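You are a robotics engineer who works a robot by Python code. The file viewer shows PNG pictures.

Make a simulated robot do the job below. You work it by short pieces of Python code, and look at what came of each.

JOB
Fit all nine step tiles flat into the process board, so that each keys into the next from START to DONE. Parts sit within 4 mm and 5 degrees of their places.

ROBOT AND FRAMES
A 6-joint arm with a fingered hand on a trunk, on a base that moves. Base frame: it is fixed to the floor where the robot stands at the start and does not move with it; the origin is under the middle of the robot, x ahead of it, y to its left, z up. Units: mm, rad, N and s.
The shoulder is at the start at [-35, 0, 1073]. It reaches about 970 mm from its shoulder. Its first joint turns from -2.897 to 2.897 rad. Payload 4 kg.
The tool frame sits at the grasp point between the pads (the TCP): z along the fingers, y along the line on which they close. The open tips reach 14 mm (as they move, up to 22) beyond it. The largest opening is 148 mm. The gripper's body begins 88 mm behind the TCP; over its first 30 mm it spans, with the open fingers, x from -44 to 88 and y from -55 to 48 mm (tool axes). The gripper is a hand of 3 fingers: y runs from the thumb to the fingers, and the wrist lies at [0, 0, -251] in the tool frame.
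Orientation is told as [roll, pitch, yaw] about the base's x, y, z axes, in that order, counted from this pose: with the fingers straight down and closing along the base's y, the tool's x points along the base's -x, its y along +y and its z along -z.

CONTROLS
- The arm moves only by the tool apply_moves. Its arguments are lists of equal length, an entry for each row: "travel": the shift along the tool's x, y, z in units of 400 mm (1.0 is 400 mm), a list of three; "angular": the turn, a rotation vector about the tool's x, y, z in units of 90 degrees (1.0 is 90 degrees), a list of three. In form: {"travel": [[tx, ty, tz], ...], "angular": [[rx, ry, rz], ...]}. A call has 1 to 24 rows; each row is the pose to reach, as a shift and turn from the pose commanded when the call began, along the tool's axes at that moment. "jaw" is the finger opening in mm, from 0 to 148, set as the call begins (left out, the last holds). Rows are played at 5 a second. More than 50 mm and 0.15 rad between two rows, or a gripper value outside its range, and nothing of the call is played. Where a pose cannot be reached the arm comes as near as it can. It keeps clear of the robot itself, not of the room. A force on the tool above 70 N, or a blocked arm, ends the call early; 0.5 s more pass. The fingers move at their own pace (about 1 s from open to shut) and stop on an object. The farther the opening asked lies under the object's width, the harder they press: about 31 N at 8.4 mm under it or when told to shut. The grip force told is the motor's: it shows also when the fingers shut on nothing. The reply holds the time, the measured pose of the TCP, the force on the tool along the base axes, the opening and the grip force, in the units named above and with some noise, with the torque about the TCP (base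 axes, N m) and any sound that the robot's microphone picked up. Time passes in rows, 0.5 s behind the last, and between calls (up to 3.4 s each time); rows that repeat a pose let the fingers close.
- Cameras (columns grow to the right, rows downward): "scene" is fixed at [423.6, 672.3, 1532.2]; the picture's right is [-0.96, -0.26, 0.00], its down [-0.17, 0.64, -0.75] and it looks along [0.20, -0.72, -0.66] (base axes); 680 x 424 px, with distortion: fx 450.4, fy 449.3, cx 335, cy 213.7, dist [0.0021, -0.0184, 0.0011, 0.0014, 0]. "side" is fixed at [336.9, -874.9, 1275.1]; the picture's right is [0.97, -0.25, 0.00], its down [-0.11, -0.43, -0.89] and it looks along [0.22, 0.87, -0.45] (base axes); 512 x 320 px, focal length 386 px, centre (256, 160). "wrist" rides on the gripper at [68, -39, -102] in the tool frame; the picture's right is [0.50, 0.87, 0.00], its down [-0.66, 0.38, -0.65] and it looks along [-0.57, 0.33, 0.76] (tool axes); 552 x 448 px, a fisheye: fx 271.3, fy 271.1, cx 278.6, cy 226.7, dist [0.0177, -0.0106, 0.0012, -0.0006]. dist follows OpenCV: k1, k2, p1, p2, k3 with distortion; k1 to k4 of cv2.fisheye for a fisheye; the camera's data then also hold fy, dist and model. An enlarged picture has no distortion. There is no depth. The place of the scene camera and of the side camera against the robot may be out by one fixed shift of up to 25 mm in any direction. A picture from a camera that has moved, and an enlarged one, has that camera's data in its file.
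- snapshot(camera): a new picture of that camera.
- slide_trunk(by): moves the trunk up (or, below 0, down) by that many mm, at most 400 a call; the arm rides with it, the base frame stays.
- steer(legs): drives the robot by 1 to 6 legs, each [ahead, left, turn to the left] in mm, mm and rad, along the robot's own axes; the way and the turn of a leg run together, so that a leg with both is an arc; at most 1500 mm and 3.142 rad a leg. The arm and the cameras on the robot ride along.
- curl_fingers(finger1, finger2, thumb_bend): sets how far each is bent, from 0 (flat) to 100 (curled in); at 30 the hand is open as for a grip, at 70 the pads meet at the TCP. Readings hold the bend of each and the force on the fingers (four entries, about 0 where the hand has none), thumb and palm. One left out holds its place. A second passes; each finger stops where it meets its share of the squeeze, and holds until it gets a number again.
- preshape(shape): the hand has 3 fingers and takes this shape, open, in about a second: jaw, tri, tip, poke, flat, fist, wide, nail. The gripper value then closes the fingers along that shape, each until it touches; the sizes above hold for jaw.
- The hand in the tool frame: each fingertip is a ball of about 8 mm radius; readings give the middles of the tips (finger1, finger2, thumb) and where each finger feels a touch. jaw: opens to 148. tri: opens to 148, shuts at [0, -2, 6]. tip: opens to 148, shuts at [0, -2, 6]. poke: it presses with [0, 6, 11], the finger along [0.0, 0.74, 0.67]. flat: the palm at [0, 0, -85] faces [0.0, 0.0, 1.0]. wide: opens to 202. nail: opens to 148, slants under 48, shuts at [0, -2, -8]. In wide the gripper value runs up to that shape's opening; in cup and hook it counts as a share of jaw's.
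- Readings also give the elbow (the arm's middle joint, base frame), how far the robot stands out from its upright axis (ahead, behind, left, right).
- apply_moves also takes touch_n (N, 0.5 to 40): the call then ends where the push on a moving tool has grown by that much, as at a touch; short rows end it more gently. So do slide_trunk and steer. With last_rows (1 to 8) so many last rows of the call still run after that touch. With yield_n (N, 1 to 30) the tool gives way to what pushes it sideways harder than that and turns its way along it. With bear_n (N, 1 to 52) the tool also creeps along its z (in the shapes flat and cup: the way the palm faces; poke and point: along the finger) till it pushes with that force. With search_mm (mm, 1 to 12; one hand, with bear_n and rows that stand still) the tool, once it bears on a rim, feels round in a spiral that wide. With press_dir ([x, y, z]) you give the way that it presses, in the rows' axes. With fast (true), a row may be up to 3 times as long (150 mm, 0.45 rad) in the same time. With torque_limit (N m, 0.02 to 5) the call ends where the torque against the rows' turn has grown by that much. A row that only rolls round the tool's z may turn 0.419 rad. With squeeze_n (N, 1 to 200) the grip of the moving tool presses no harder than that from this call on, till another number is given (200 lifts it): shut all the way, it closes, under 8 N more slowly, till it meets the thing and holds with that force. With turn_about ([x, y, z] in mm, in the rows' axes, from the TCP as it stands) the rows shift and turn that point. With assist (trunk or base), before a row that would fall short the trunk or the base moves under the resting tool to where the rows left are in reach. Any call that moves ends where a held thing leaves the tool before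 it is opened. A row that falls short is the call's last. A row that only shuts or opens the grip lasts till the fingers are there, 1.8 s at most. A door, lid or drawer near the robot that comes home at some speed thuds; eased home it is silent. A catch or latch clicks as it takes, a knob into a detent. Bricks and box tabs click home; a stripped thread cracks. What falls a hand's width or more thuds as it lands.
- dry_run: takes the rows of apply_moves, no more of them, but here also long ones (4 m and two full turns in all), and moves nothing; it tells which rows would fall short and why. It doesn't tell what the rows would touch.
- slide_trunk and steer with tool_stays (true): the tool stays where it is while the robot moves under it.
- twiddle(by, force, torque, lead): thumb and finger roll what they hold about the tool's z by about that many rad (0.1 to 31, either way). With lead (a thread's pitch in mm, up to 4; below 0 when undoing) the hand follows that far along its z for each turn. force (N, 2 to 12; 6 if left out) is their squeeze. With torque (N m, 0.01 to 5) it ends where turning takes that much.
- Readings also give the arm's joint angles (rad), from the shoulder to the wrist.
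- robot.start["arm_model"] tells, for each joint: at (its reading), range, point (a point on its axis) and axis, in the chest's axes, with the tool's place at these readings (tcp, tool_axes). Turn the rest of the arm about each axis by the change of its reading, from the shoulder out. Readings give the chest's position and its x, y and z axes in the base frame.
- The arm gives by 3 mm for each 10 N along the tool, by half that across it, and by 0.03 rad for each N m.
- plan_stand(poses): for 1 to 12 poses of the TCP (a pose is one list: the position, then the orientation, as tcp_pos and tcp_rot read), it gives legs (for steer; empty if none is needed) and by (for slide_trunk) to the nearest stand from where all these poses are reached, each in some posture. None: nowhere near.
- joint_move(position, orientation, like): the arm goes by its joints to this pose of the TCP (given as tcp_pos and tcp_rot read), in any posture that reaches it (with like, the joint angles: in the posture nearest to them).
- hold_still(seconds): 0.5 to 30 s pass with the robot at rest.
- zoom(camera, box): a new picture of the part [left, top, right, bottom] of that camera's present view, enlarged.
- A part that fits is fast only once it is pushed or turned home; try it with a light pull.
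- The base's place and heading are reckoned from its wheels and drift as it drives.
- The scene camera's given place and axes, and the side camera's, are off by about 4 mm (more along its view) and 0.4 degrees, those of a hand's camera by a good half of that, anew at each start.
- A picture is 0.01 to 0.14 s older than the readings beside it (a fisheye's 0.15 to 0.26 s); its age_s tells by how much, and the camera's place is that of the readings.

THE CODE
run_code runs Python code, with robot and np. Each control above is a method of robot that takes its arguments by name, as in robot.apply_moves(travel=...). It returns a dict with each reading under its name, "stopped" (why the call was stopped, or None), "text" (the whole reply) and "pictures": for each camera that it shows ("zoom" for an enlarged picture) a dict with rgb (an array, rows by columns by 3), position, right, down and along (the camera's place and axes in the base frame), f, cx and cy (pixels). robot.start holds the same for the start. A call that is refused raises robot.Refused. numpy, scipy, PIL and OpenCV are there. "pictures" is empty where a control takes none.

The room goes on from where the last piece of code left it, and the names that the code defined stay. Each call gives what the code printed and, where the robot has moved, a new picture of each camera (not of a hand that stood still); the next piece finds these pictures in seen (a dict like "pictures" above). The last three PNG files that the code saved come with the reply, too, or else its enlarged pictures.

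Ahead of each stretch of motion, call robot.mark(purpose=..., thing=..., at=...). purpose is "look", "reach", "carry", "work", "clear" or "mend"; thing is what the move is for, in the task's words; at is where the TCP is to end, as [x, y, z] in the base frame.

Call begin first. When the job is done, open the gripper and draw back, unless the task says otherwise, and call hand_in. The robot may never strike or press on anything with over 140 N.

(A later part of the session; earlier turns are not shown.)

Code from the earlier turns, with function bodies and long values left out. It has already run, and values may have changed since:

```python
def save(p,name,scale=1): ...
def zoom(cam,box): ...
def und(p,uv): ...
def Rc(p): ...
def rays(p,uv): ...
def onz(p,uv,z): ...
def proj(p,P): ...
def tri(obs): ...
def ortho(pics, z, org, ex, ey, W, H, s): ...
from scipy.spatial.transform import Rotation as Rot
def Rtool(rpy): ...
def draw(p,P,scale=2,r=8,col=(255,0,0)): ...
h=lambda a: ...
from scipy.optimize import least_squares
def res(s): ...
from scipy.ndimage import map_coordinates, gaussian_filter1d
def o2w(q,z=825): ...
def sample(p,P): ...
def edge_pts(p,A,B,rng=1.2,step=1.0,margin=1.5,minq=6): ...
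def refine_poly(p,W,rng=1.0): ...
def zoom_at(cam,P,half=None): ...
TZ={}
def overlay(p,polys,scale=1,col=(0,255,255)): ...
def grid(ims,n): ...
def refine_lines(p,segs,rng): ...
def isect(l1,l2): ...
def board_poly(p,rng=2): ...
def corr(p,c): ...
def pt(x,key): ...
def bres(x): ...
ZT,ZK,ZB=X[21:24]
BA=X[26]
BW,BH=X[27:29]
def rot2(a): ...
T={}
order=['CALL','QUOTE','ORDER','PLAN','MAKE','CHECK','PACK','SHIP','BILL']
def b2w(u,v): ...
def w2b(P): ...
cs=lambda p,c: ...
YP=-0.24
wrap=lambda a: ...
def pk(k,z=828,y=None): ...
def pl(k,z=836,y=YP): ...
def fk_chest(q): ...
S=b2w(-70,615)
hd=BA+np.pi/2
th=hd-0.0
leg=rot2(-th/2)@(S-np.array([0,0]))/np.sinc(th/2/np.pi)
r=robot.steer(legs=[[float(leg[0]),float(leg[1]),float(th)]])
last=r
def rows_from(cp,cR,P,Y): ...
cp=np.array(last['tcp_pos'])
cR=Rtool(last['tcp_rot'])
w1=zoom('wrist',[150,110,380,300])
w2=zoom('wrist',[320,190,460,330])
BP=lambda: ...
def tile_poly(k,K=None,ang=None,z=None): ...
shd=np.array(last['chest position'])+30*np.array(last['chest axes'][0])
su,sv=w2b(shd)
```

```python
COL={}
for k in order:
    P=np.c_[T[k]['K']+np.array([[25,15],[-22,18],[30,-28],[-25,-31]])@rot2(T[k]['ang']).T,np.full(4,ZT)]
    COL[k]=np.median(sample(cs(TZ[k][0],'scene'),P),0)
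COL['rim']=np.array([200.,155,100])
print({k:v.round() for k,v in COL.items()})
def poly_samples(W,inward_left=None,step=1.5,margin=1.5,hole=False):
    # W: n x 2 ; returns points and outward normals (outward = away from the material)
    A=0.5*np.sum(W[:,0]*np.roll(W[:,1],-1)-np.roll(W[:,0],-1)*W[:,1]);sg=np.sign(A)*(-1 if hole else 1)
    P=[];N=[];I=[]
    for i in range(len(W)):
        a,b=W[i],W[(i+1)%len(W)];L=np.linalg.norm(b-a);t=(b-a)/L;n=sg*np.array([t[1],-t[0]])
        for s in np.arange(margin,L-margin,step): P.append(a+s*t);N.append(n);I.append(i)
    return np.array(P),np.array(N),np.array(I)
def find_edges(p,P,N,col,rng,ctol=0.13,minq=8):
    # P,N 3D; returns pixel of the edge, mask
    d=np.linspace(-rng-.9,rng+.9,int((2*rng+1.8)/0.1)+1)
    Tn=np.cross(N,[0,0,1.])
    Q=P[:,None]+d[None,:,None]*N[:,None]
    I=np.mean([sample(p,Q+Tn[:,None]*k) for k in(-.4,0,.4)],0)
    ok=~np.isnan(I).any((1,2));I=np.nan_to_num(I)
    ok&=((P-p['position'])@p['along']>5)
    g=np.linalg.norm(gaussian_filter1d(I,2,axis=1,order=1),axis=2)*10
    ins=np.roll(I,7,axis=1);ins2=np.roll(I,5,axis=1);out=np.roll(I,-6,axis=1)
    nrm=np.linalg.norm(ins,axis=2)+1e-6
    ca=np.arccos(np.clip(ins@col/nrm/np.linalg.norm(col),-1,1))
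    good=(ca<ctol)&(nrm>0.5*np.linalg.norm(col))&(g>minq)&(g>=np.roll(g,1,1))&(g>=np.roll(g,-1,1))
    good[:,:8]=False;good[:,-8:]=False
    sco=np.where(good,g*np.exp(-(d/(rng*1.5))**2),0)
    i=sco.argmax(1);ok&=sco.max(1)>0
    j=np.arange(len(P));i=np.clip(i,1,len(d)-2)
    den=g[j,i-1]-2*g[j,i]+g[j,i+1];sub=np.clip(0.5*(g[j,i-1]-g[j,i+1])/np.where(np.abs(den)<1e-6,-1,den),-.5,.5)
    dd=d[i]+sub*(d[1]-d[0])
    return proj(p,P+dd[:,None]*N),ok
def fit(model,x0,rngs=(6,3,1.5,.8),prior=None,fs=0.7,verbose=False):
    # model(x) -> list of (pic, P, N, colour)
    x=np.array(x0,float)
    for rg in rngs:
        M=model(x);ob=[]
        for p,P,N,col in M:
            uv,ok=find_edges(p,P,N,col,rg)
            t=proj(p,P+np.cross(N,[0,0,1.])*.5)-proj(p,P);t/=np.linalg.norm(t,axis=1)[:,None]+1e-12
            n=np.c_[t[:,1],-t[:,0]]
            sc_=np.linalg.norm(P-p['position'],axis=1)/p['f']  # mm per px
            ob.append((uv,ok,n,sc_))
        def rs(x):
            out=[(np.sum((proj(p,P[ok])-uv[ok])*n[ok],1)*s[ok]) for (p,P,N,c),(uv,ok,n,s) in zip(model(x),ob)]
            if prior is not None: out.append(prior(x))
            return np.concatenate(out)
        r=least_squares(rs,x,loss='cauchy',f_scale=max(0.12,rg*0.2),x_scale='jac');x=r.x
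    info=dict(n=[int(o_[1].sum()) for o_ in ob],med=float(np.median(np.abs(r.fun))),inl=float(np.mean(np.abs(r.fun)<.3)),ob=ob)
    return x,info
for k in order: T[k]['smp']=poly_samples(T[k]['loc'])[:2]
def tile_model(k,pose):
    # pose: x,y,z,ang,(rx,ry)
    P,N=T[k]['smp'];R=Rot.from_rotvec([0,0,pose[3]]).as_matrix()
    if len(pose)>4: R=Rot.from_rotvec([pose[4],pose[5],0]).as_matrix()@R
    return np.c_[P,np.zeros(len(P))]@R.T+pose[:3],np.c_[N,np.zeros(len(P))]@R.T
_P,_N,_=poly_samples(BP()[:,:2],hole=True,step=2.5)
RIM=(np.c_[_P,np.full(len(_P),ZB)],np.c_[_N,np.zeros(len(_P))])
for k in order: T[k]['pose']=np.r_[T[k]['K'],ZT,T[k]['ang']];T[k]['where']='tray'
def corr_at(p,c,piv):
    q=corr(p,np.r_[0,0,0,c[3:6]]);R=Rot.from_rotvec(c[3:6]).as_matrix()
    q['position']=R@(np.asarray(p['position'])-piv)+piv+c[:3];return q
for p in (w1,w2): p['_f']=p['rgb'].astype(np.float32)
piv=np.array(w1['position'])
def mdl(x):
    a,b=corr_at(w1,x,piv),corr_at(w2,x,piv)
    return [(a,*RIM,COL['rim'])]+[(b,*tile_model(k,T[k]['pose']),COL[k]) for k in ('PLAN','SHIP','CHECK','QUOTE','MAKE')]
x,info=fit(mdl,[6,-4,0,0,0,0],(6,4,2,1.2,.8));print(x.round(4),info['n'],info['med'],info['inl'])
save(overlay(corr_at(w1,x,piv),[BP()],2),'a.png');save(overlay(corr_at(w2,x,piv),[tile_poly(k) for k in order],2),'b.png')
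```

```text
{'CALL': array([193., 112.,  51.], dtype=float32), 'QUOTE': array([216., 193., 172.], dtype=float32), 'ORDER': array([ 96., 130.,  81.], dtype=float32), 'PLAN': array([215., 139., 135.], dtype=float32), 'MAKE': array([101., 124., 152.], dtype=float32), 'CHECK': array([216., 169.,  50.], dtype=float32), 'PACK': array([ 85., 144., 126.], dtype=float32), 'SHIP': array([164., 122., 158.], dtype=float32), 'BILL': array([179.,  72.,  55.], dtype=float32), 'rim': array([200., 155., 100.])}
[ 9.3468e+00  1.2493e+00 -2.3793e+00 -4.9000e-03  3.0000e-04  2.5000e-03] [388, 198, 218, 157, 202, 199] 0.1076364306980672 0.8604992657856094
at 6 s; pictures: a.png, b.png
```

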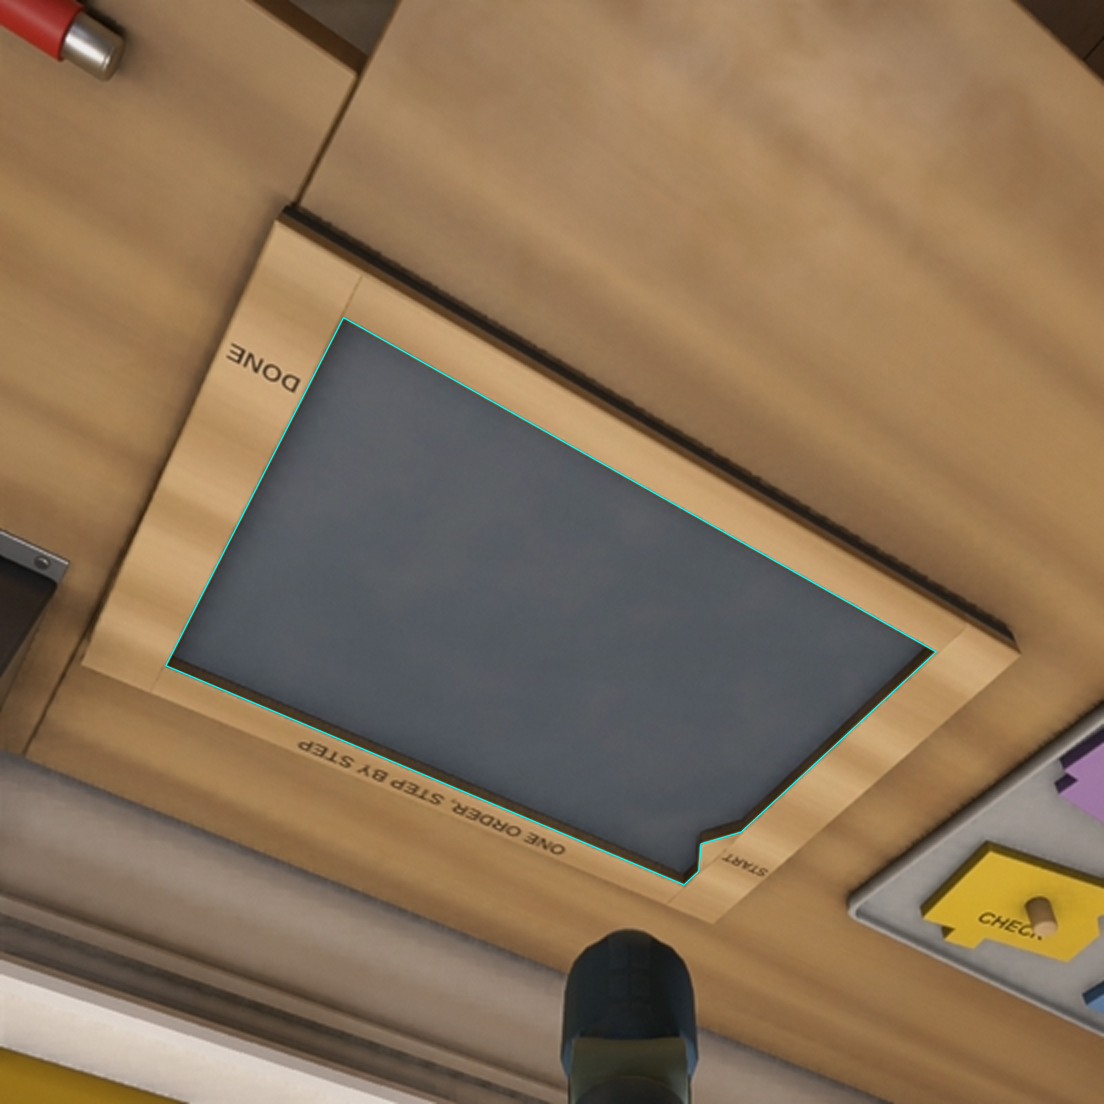

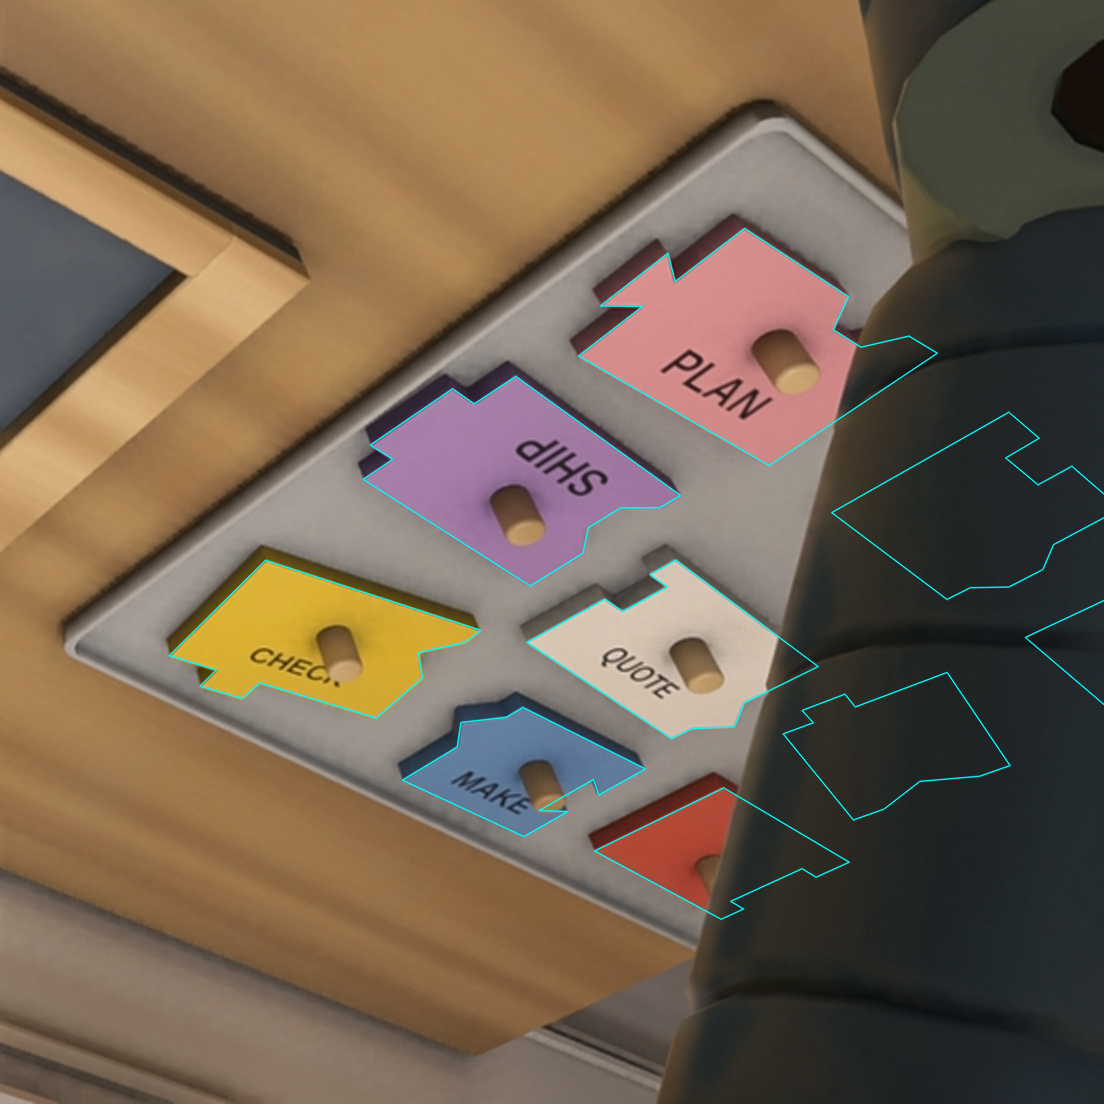

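```python
robot.mark(purpose='reach',thing='CALL tile',at=[float(T['CALL']['K'][0]),float(T['CALL']['K'][1]),828.])
r=robot.steer(legs=[[0,0,1.525],[42,0,0]])
print(r['text']); last=r
```

```text
t: 11.2
tcp_pos: [539.4, 279.9, 1116.9]
tcp_rot: [0.001, 0.0, 1.346]
wrist_force: [0.2, -0.4, -0.2]
torque: [0.03, -0.01, 0.02]
opening: 148.0
grip_force: 0.0
shape: jaw
bend: [30.0, 30.0, 30.0]
finger forces: [0.1, 0.0, 0.0, 0.0, 0.0, 0.0]
fingertips: [[70.8, 40.9, 6.2], [-70.7, 40.7, 6.1], [0.1, -81.8, 6.1]]
joint angles: [0.866, 0.127, 0.0, 1.611, 0.134, 1.295, -2.466]
elbow: [231.8, 128.1, 1423.2]
trunk travel left (down, up): [-225.0, 92.0]
robot x, y, heading: [152.0, 64.5, 1.343]
stands out: [382.0, 303.0, 354.0, 420.0]
chest position: [136.6, -0.5, 1078.6]
chest axes: [[0.2193, 0.961, -0.1683], [-0.9749, 0.2225, 0.0], [0.0374, 0.1641, 0.9857]]
stops so far: 1
at 11 s; pictures: scene, wrist, side
```

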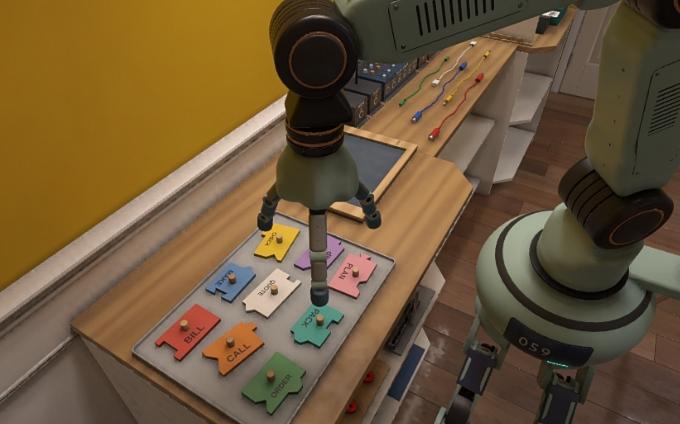

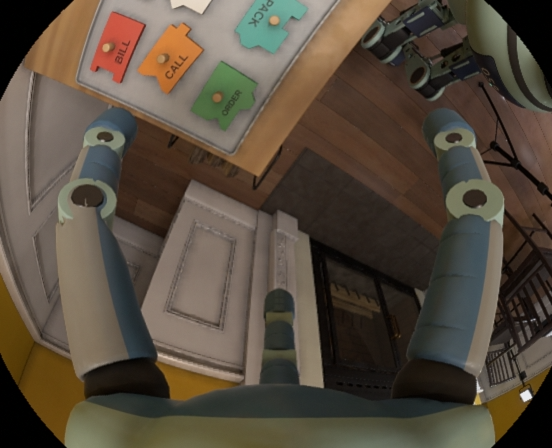

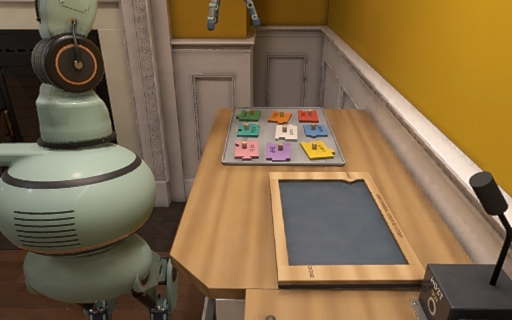

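```python
def prep(p): p['_f']=p['rgb'].astype(np.float32);return p
w1=prep(zoom('wrist',[80,0,320,140]))
piv=np.array(w1['position'])
def mdl(x):
    a=corr_at(w1,x,piv)
    return [(a,*tile_model(k,T[k]['pose']),COL[k]) for k in ('BILL','CALL','ORDER','PACK','QUOTE')]
save(overlay(w1,[tile_poly(k) for k in order],2),'a.png')
x,info=fit(mdl,[6,0,0,0,0,0],(10,8,6,4,2,1.2,.8));print(x.round(4),info['n'],info['med'],info['inl'])
save(overlay(corr_at(w1,x,piv),[tile_poly(k) for k in order],2),'b.png')
cp=np.array(last['tcp_pos']);cR=Rtool(last['tcp_rot'])
print('cam in tool',cR.T@(piv-cp),(cR.T@Rc(w1)).T)
for k in order:
    for nm,P in (('pick',pk(k)),('place',pl(k))):
        tr,an=rows_from(cp,cR,[[P[0],P[1],890],P[:3]],[YP,YP])
        print(k,nm,robot.dry_run(travel=tr,angular=an)['text'].split('\n')[0][:170])
```

```text
[ 4.1710e+00  2.3898e+00 -2.2498e+00 -7.2000e-03 -3.5000e-03 -6.6000e-03] [190, 210, 202, 202, 188] 0.18583620398016573 0.6612903225806451
cam in tool [  68.7409939   -37.97942294 -101.63803024] [[ 5.00738758e-01  8.65559264e-01  4.65559353e-04]
 [-6.54710599e-01  3.79116515e-01 -6.53921211e-01]
 [-5.66142042e-01  3.27192471e-01  7.56527571e-01]]
CALL pick every row is in reach
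CALL place every row is in reach
QUOTE pick every row is in reach
QUOTE place every row is in reach
ORDER pick every row is in reach
ORDER place every row is in reach
PLAN pick every row is in reach
PLAN place every row is in reach
MAKE pick every row is in reach
MAKE place every row is in reach
CHECK pick every row is in reach
CHECK place every row is in reach
PACK pick every row is in reach
PACK place every row is in reach
SHIP pick every row is in reach
SHIP place every row is in reach
BILL pick every row is in reach
BILL place every row is in reach
at 11 s; pictures: scene, wrist, side, a.png, b.png
```

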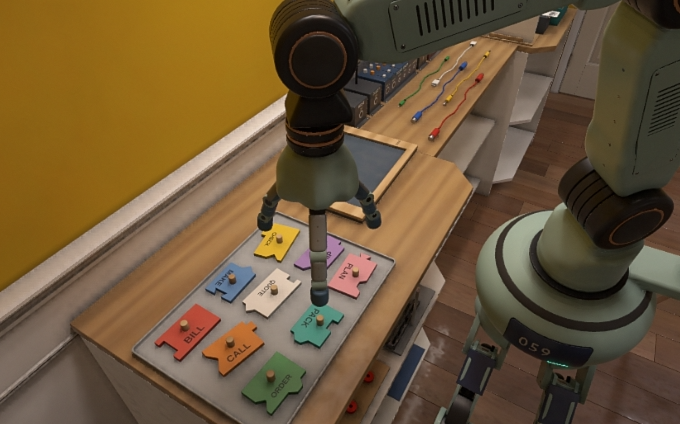

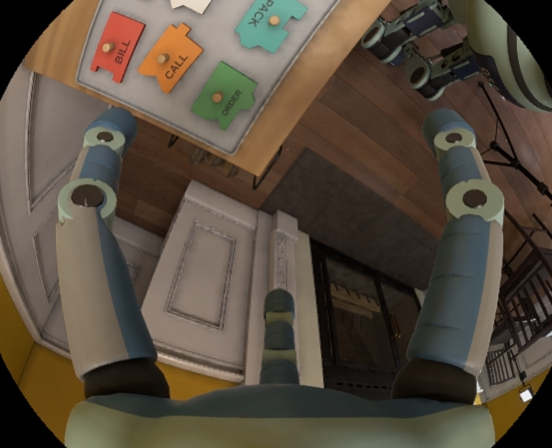

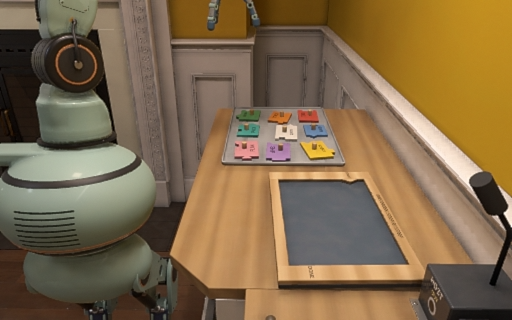

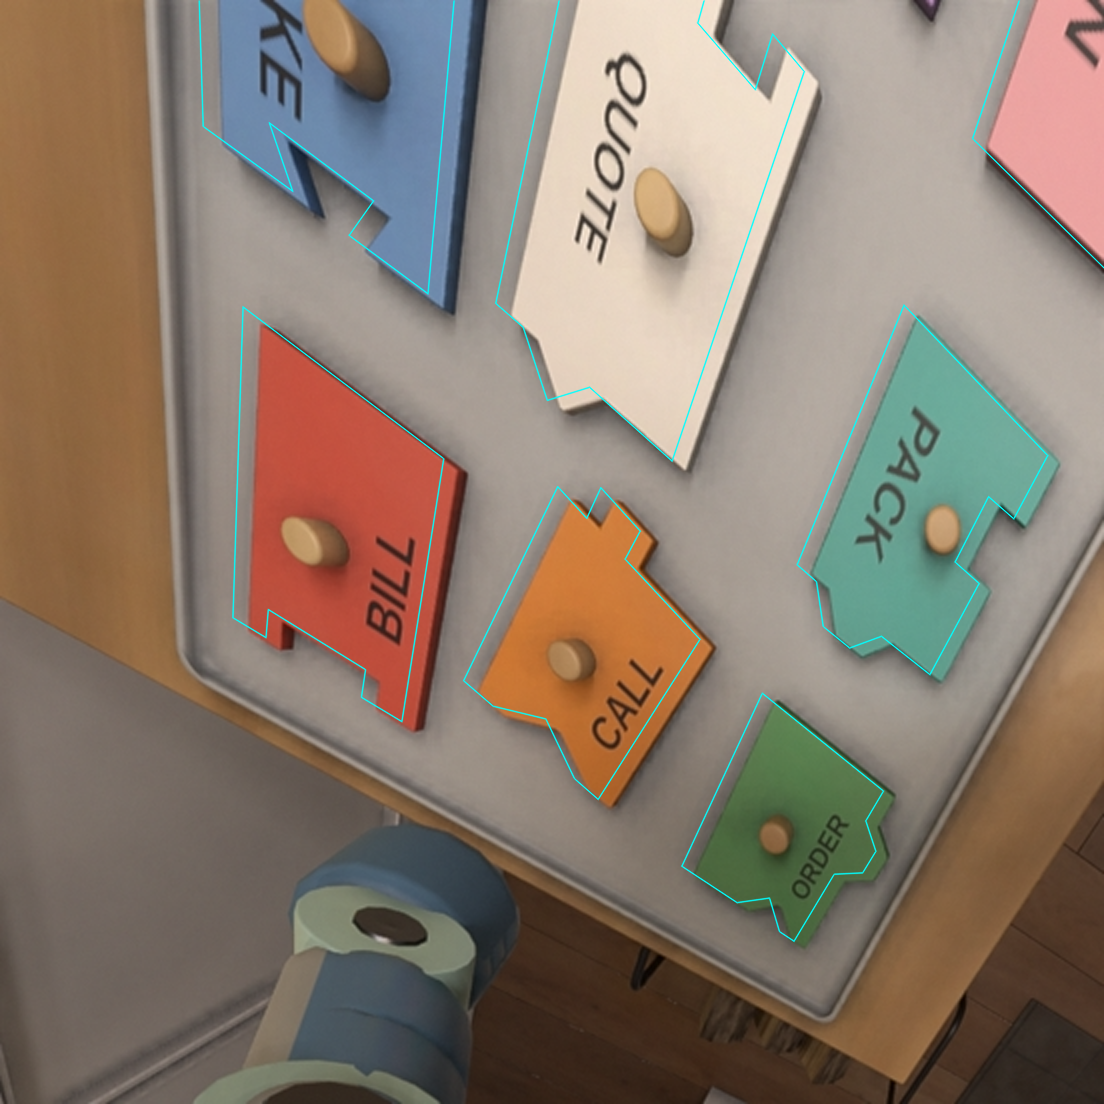

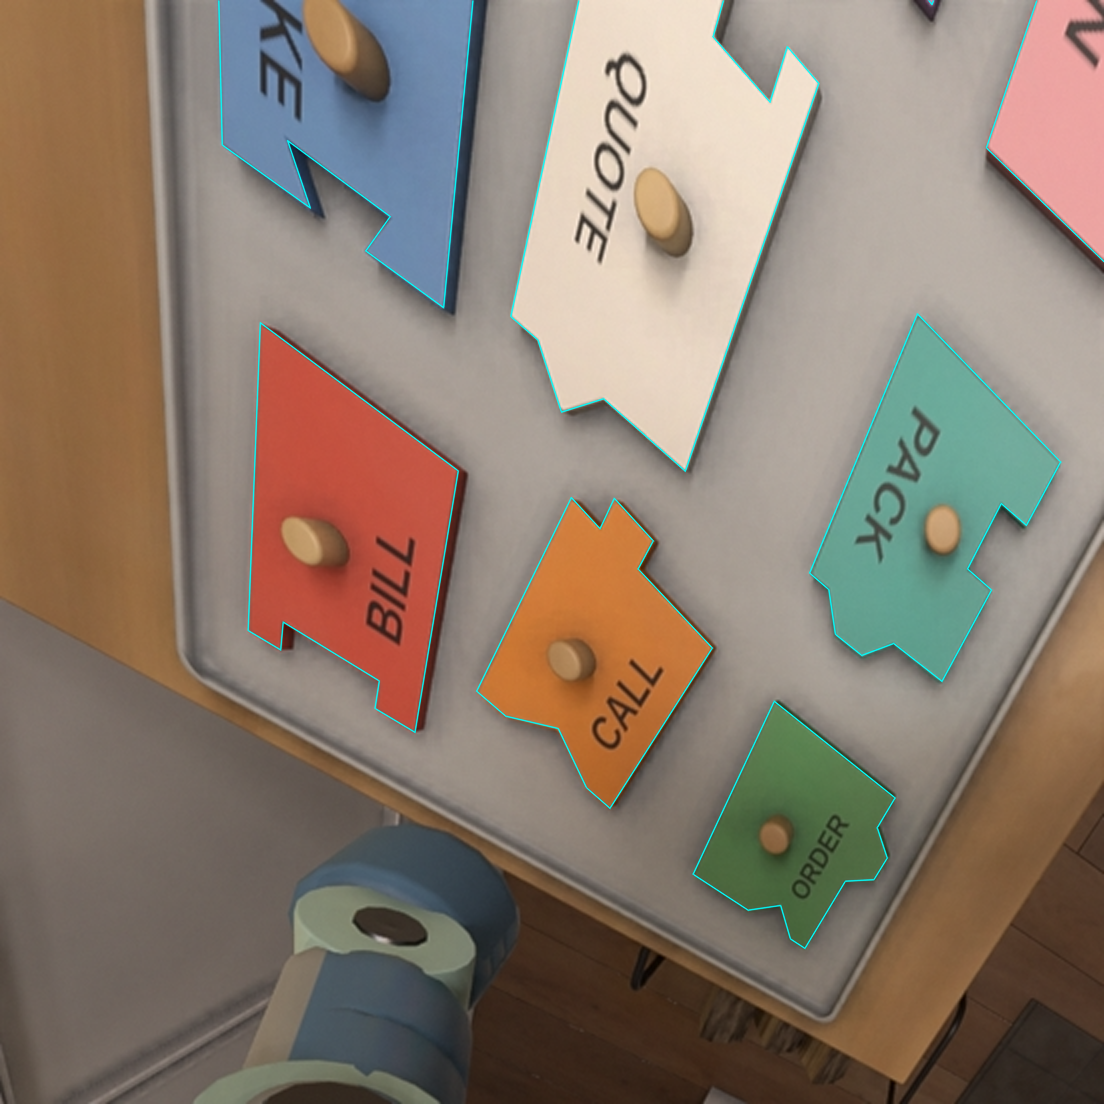

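```python
LOG=[]
# my estimate of the commanded pose, kept in the world (camera) frame
cmd=dict(p=np.array(last['tcp_pos'])+[3.0,1.5,-1.0],R=Rtool([0,0,last['tcp_rot'][2]-0.006]),yaw=last['tcp_rot'][2]-0.006)
def prof(n,ramp=2.5):
    t=(np.arange(n)+.5);v=np.minimum(1,np.minimum(t,n-t)/ramp);s=np.cumsum(v);return s/s[-1]
def smooth(W,rad=40):
    W=[np.array(w,float) for w in W];out=[W[0]]
    for i in range(1,len(W)-1):
        a,b,c=W[i-1],W[i],W[i+1]
        la,lc=np.linalg.norm(a-b),np.linalg.norm(c-b)
        p0=b+(a-b)/la*min(rad,la*(.5 if i>1 else .6));p2=b+(c-b)/lc*min(rad,lc*(.5 if i<len(W)-2 else .6))
        for t in np.linspace(0,1,15): out.append((1-t)**2*p0+2*t*(1-t)*b+t*t*p2)
    out.append(W[-1]);return np.array(out)
def make_rows(W,yaw,vmax=44,wmax=0.146,ywin=(0,0),ramp=2.5,rad=40,nmin=1):
    C=smooth([cmd['p']]+list(W),rad);s=np.r_[0,np.cumsum(np.linalg.norm(np.diff(C,axis=0),axis=1))]
    dy=yaw-cmd['yaw']
    for n in range(nmin,60):
        f=prof(n,ramp)*s[-1]
        P=np.c_[[np.interp(f,s,C[:,j]) for j in range(3)]].T
        m=n-ywin[0]-ywin[1]
        if m<1: continue
        g=np.r_[np.zeros(ywin[0]),prof(m,min(ramp,2)),np.ones(ywin[1])]
        Y=cmd['yaw']+dy*g
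        if np.linalg.norm(np.diff(np.vstack([cmd['p'],P]),axis=0),axis=1).max()<=vmax and np.abs(np.diff(np.r_[cmd['yaw'],Y])).max()<=wmax: return P,Y
def to_rows(P,Y):
    tr=[(cmd['R'].T@(p-cmd['p'])/400).tolist() for p in P]
    an=[[0.,0.,float(-(y-cmd['yaw'])/(np.pi/2))] for y in Y]
    return tr,an
def play(P,Y,**kw):
    global last
    tr,an=to_rows(P,Y)
    prev=last
    r=robot.apply_moves(travel=tr,angular=an,**kw);last=r
    if r['stopped'] is None:
        cmd['R']=Rot.from_rotvec([0,0,Y[-1]-cmd['yaw']]).as_matrix()@cmd['R'];cmd['p']=np.array(P[-1],float);cmd['yaw']=float(Y[-1])
    else: print('STOPPED:',r['stopped'])
    LOG.append(dict(cmd=cmd['p'].copy(),yaw=cmd['yaw'],r={k:v for k,v in r.items() if k!='pictures'}))
    return r
def brief(r):
    print('t',r['t'],'pos',r['tcp_pos'],'rot',r['tcp_rot'],'cmd',cmd['p'].round(1),round(cmd['yaw'],4),'F',r['wrist_force'],'M',r['torque'],'open',r['opening'],'grip',r['grip_force'],r['finger forces'],'tips',r['fingertips'],'q',r['joint angles'])
    extra=[l for l in r['text'].split('\n') if l.split(':')[0] not in ('t','tcp_pos','tcp_rot','wrist_force','torque','opening','grip_force','shape','bend','finger forces','fingertips','joint angles','elbow','robot x, y, heading','stands out','chest axes','stops so far')]
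    print(extra)
k='CALL'
P,Y=make_rows([[*(T[k]['K']+[-15,0]),930],[*T[k]['K'],868]],T[k]['ypick'])
print(len(P),robot.dry_run(**dict(zip(('travel','angular'),to_rows(P,Y))))['text'])
robot.mark(purpose='reach',thing='CALL tile',at=[float(T[k]['K'][0]),float(T[k]['K'][1]),828.])
r=play(P,Y,jaw=36);brief(r)
```

```text
15 every row is in reach
fingertips at the last pose, as now bent (base frame): [[672.0, 344.0, 862.0], [797.0, 276.0, 862.0], [676.0, 202.0, 862.0]]
t 14.5 pos [713.5, 274.6, 868.3] rot [0.001, 0.0, -0.501] cmd [717.8 273.6 868. ] -0.5066 F [0.8, 0.5, 0.7] M [0.0, 0.01, -0.03] open 35.7 grip 0.0 [0.0, 0.0, 0.1, 0.0, 0.0, 0.0] tips [[22.4, 13.1, 5.4], [-22.2, 13.2, 6.1], [0.2, -26.3, 5.7]] q [0.956, 0.782, 0.0, 1.286, 0.166, 0.977, -0.766]
["joints allow a turn about the tool's z of: [3.665, -2.094]", 'trunk travel left (down, up): [-225.0, 92.0]', 'chest position: [137.8, -1.1, 1077.2]']
at 14 s; pictures: scene, wrist, side
```

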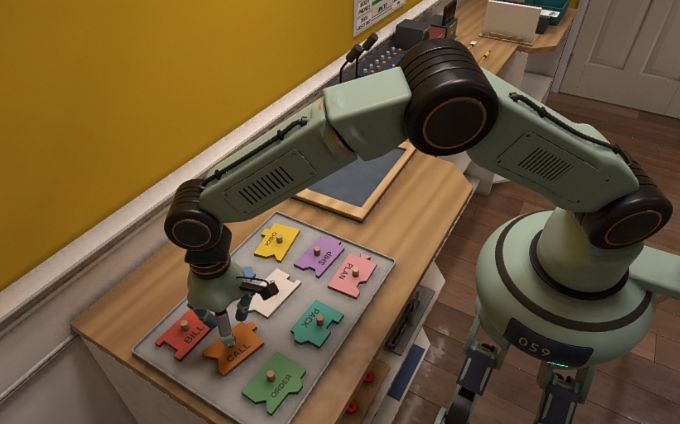

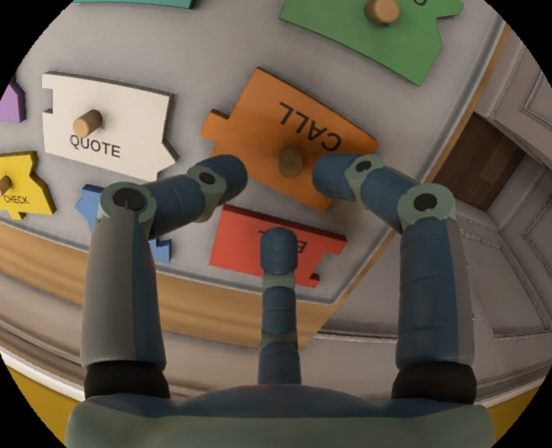

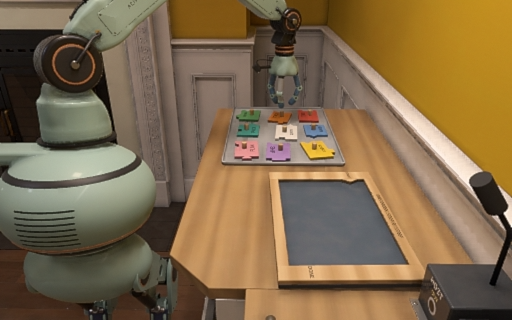

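```python
CAMT=np.array([68.,-39,-102])
def wrist_pose(tiles,rim=False,box=[110,0,450,300],x0=None,rngs=(5,3,1.5,.8),show=None):
    w=prep(zoom('wrist',box));piv=np.array(w['position'])
    def mdl(x):
        a=corr_at(w,x,piv)
        return [(a,*tile_model(k,T[k]['pose']),COL[k]) for k in tiles]+([(a,*RIM,COL['rim'])] if rim else [])
    if x0 is None: x0=np.r_[cmd['p']-last['tcp_pos'],0,0,wrap(cmd['yaw']-last['tcp_rot'][2])]
    x,info=fit(mdl,x0,rngs);a=corr_at(w,x,piv)
    Rcm=Rtool([0,0,cmd['yaw']])
    print('wfit',x.round(4),info['n'],round(info['med'],3),round(info['inl'],2),'cam in cmd tool',(Rcm.T@(a['position']-cmd['p'])).round(2))
    if show: save(overlay(a,[tile_poly(k,T[k]['pose'][:2],T[k]['pose'][3],T[k]['pose'][2]) for k in tiles]+([BP()] if rim else []),2),show)
    return a
a=wrist_pose(['CALL','QUOTE','ORDER','BILL','MAKE'],box=[30,0,480,300],show='a.png')
print((Rtool([0,0,cmd['yaw']]).T@Rc(a)).T.round(4))
HE=[dict(cmd=cmd['p'].copy(),yaw=cmd['yaw'],pos=a['position'].copy(),R=Rc(a),read=last['tcp_pos'],rot=last['tcp_rot'])]
tp=cmd['p']+np.array(last['fingertips'])@cmd['R'].T
s1=cs(zoom_at('scene',cmd['p']+[0,0,-10]),'scene');s2=cs(zoom_at('side',cmd['p']+[0,0,-10]),'side')
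save(np.vstack([draw(s1,tp,2)[:,168:1192],draw(s2,tp,2)]),'b.png')
save(draw(a,tp,2),'c.png')
```

```text
wfit [ 1.04868e+01 -5.99780e+00 -1.27090e+00 -6.40000e-03  6.70000e-03
  1.00000e-03] [126, 233, 193, 76, 75] 0.179 0.66 cam in cmd tool [  61.46  -42.57 -101.13]
[[ 0.5051  0.8631  0.0045]
 [-0.6543  0.3862 -0.6502]
 [-0.5629  0.3255  0.7597]]
at 14 s; pictures: a.png, b.png, c.png
```

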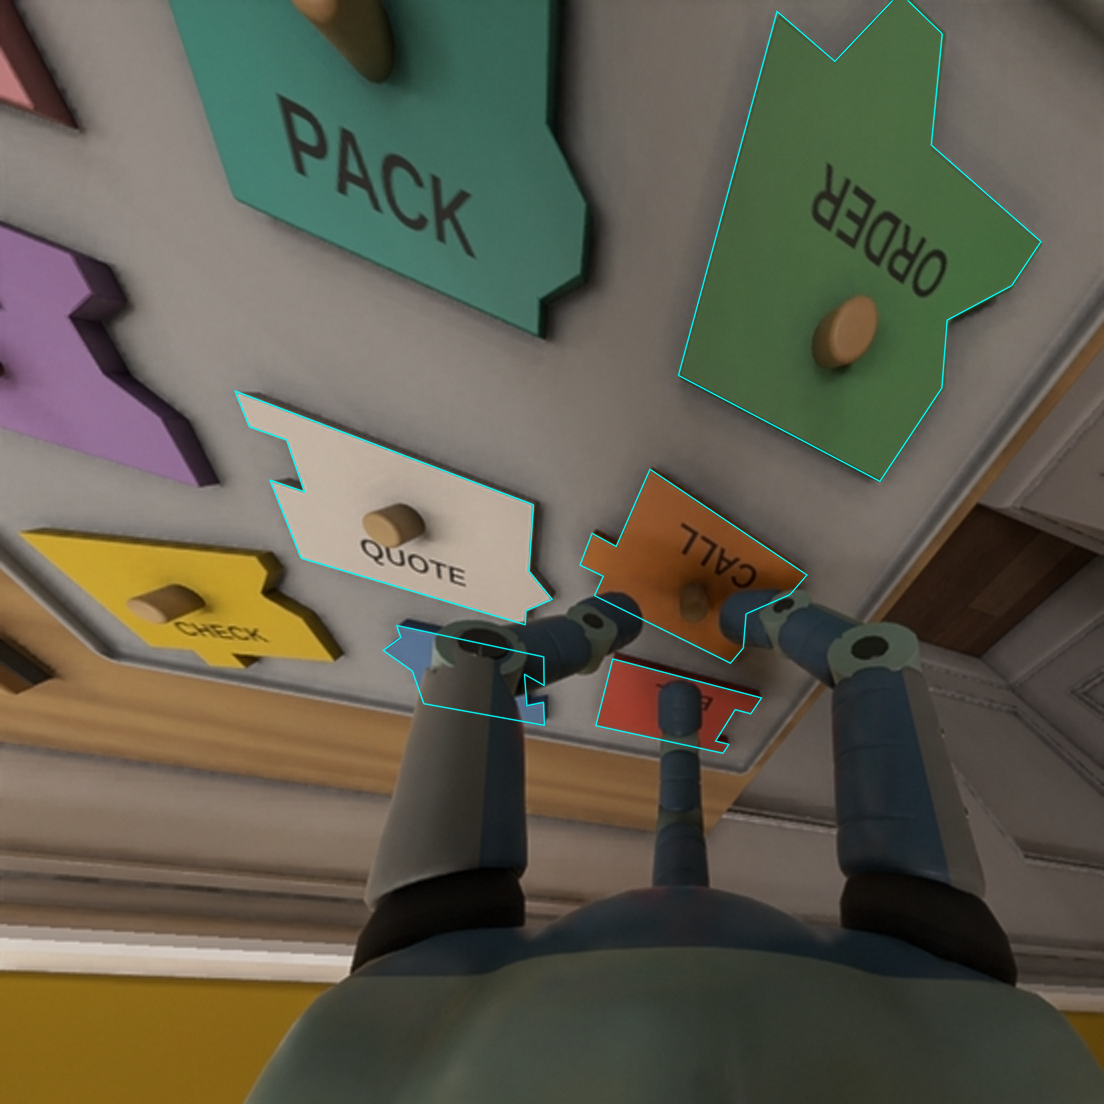

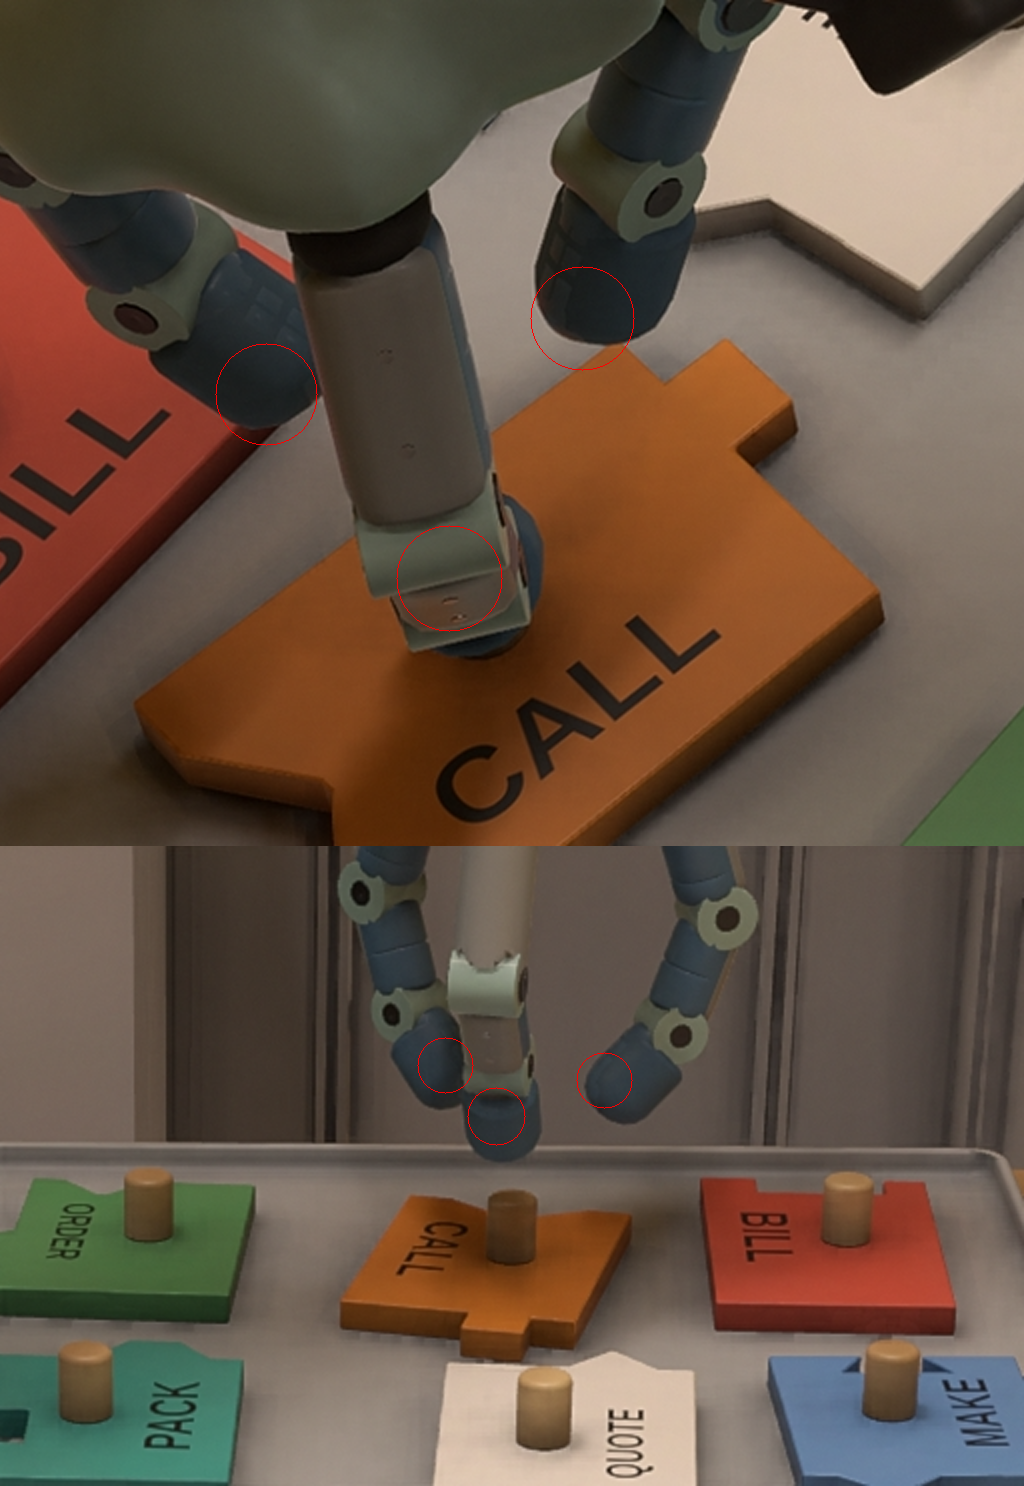

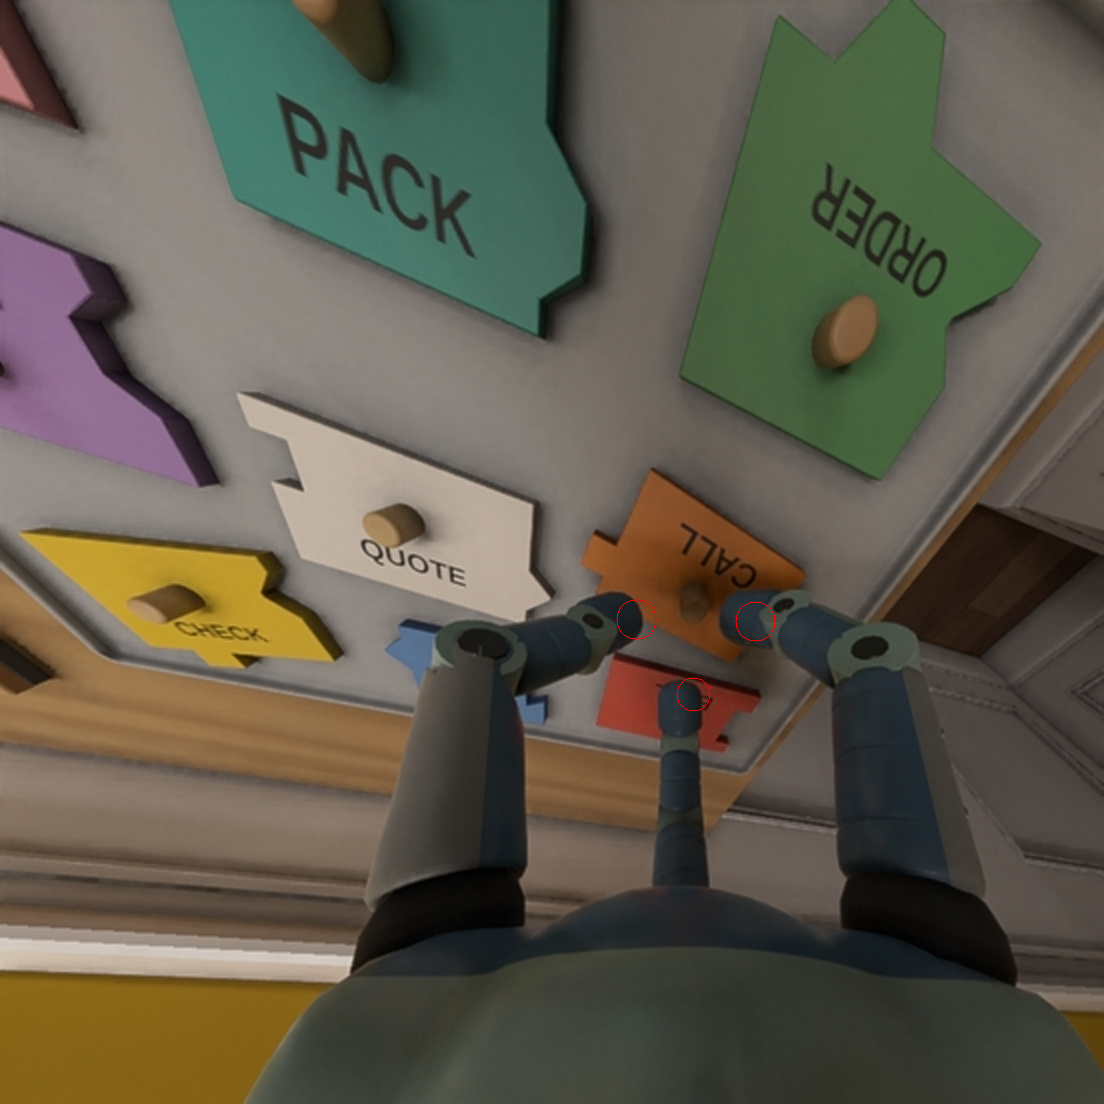

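```python
def wrist_pics(boxes): return [prep(zoom('wrist',b)) for b in boxes]
WB=[[190,55,390,215],[30,60,190,190],[270,0,470,110],[200,190,360,300]]
ws=wrist_pics(WB);piv=np.array(ws[0]['position'])
print([w['position'] for w in ws],[w['f'] for w in ws])
def mdl(x):
    return [(corr_at(w,x,piv),*tile_model(k,T[k]['pose']),COL[k]) for w,k in zip(ws,['CALL','QUOTE','ORDER','BILL'])]
x,info=fit(mdl,[10.5,-6,-1.3,-.006,.006,0],(2,1.2,.8));print(x.round(4),info['n'],info['med'],info['inl'])
save(grid([overlay(corr_at(w,x,piv),[tile_poly(k) for k in order],1.4) for w in ws],2),'a.png')
wf=zoom('wrist',[190,120,390,290])
tp=np.array(last['tcp_pos'])+np.array(last['fingertips'])@Rtool(last['tcp_rot']).T
save(draw(wf,tp,2),'b.png')
print(Rtool(last['tcp_rot']).T@(piv-last['tcp_pos']))
```

```text
[array([632.9, 272.2, 970.4]), array([632.9, 272.2, 970.4]), array([632.9, 272.2, 970.4]), array([632.9, 272.2, 970.4])] [614.0, 432.7, 435.6, 888.1]
[ 1.02561e+01 -5.90570e+00 -2.12550e+00 -9.10000e-03  4.90000e-03
  2.00000e-04] [149, 234, 144, 208] 0.09817476420877716 0.926530612244898
[  69.54175051  -40.71533832 -102.1407664 ]
at 14 s; pictures: a.png, b.png
```

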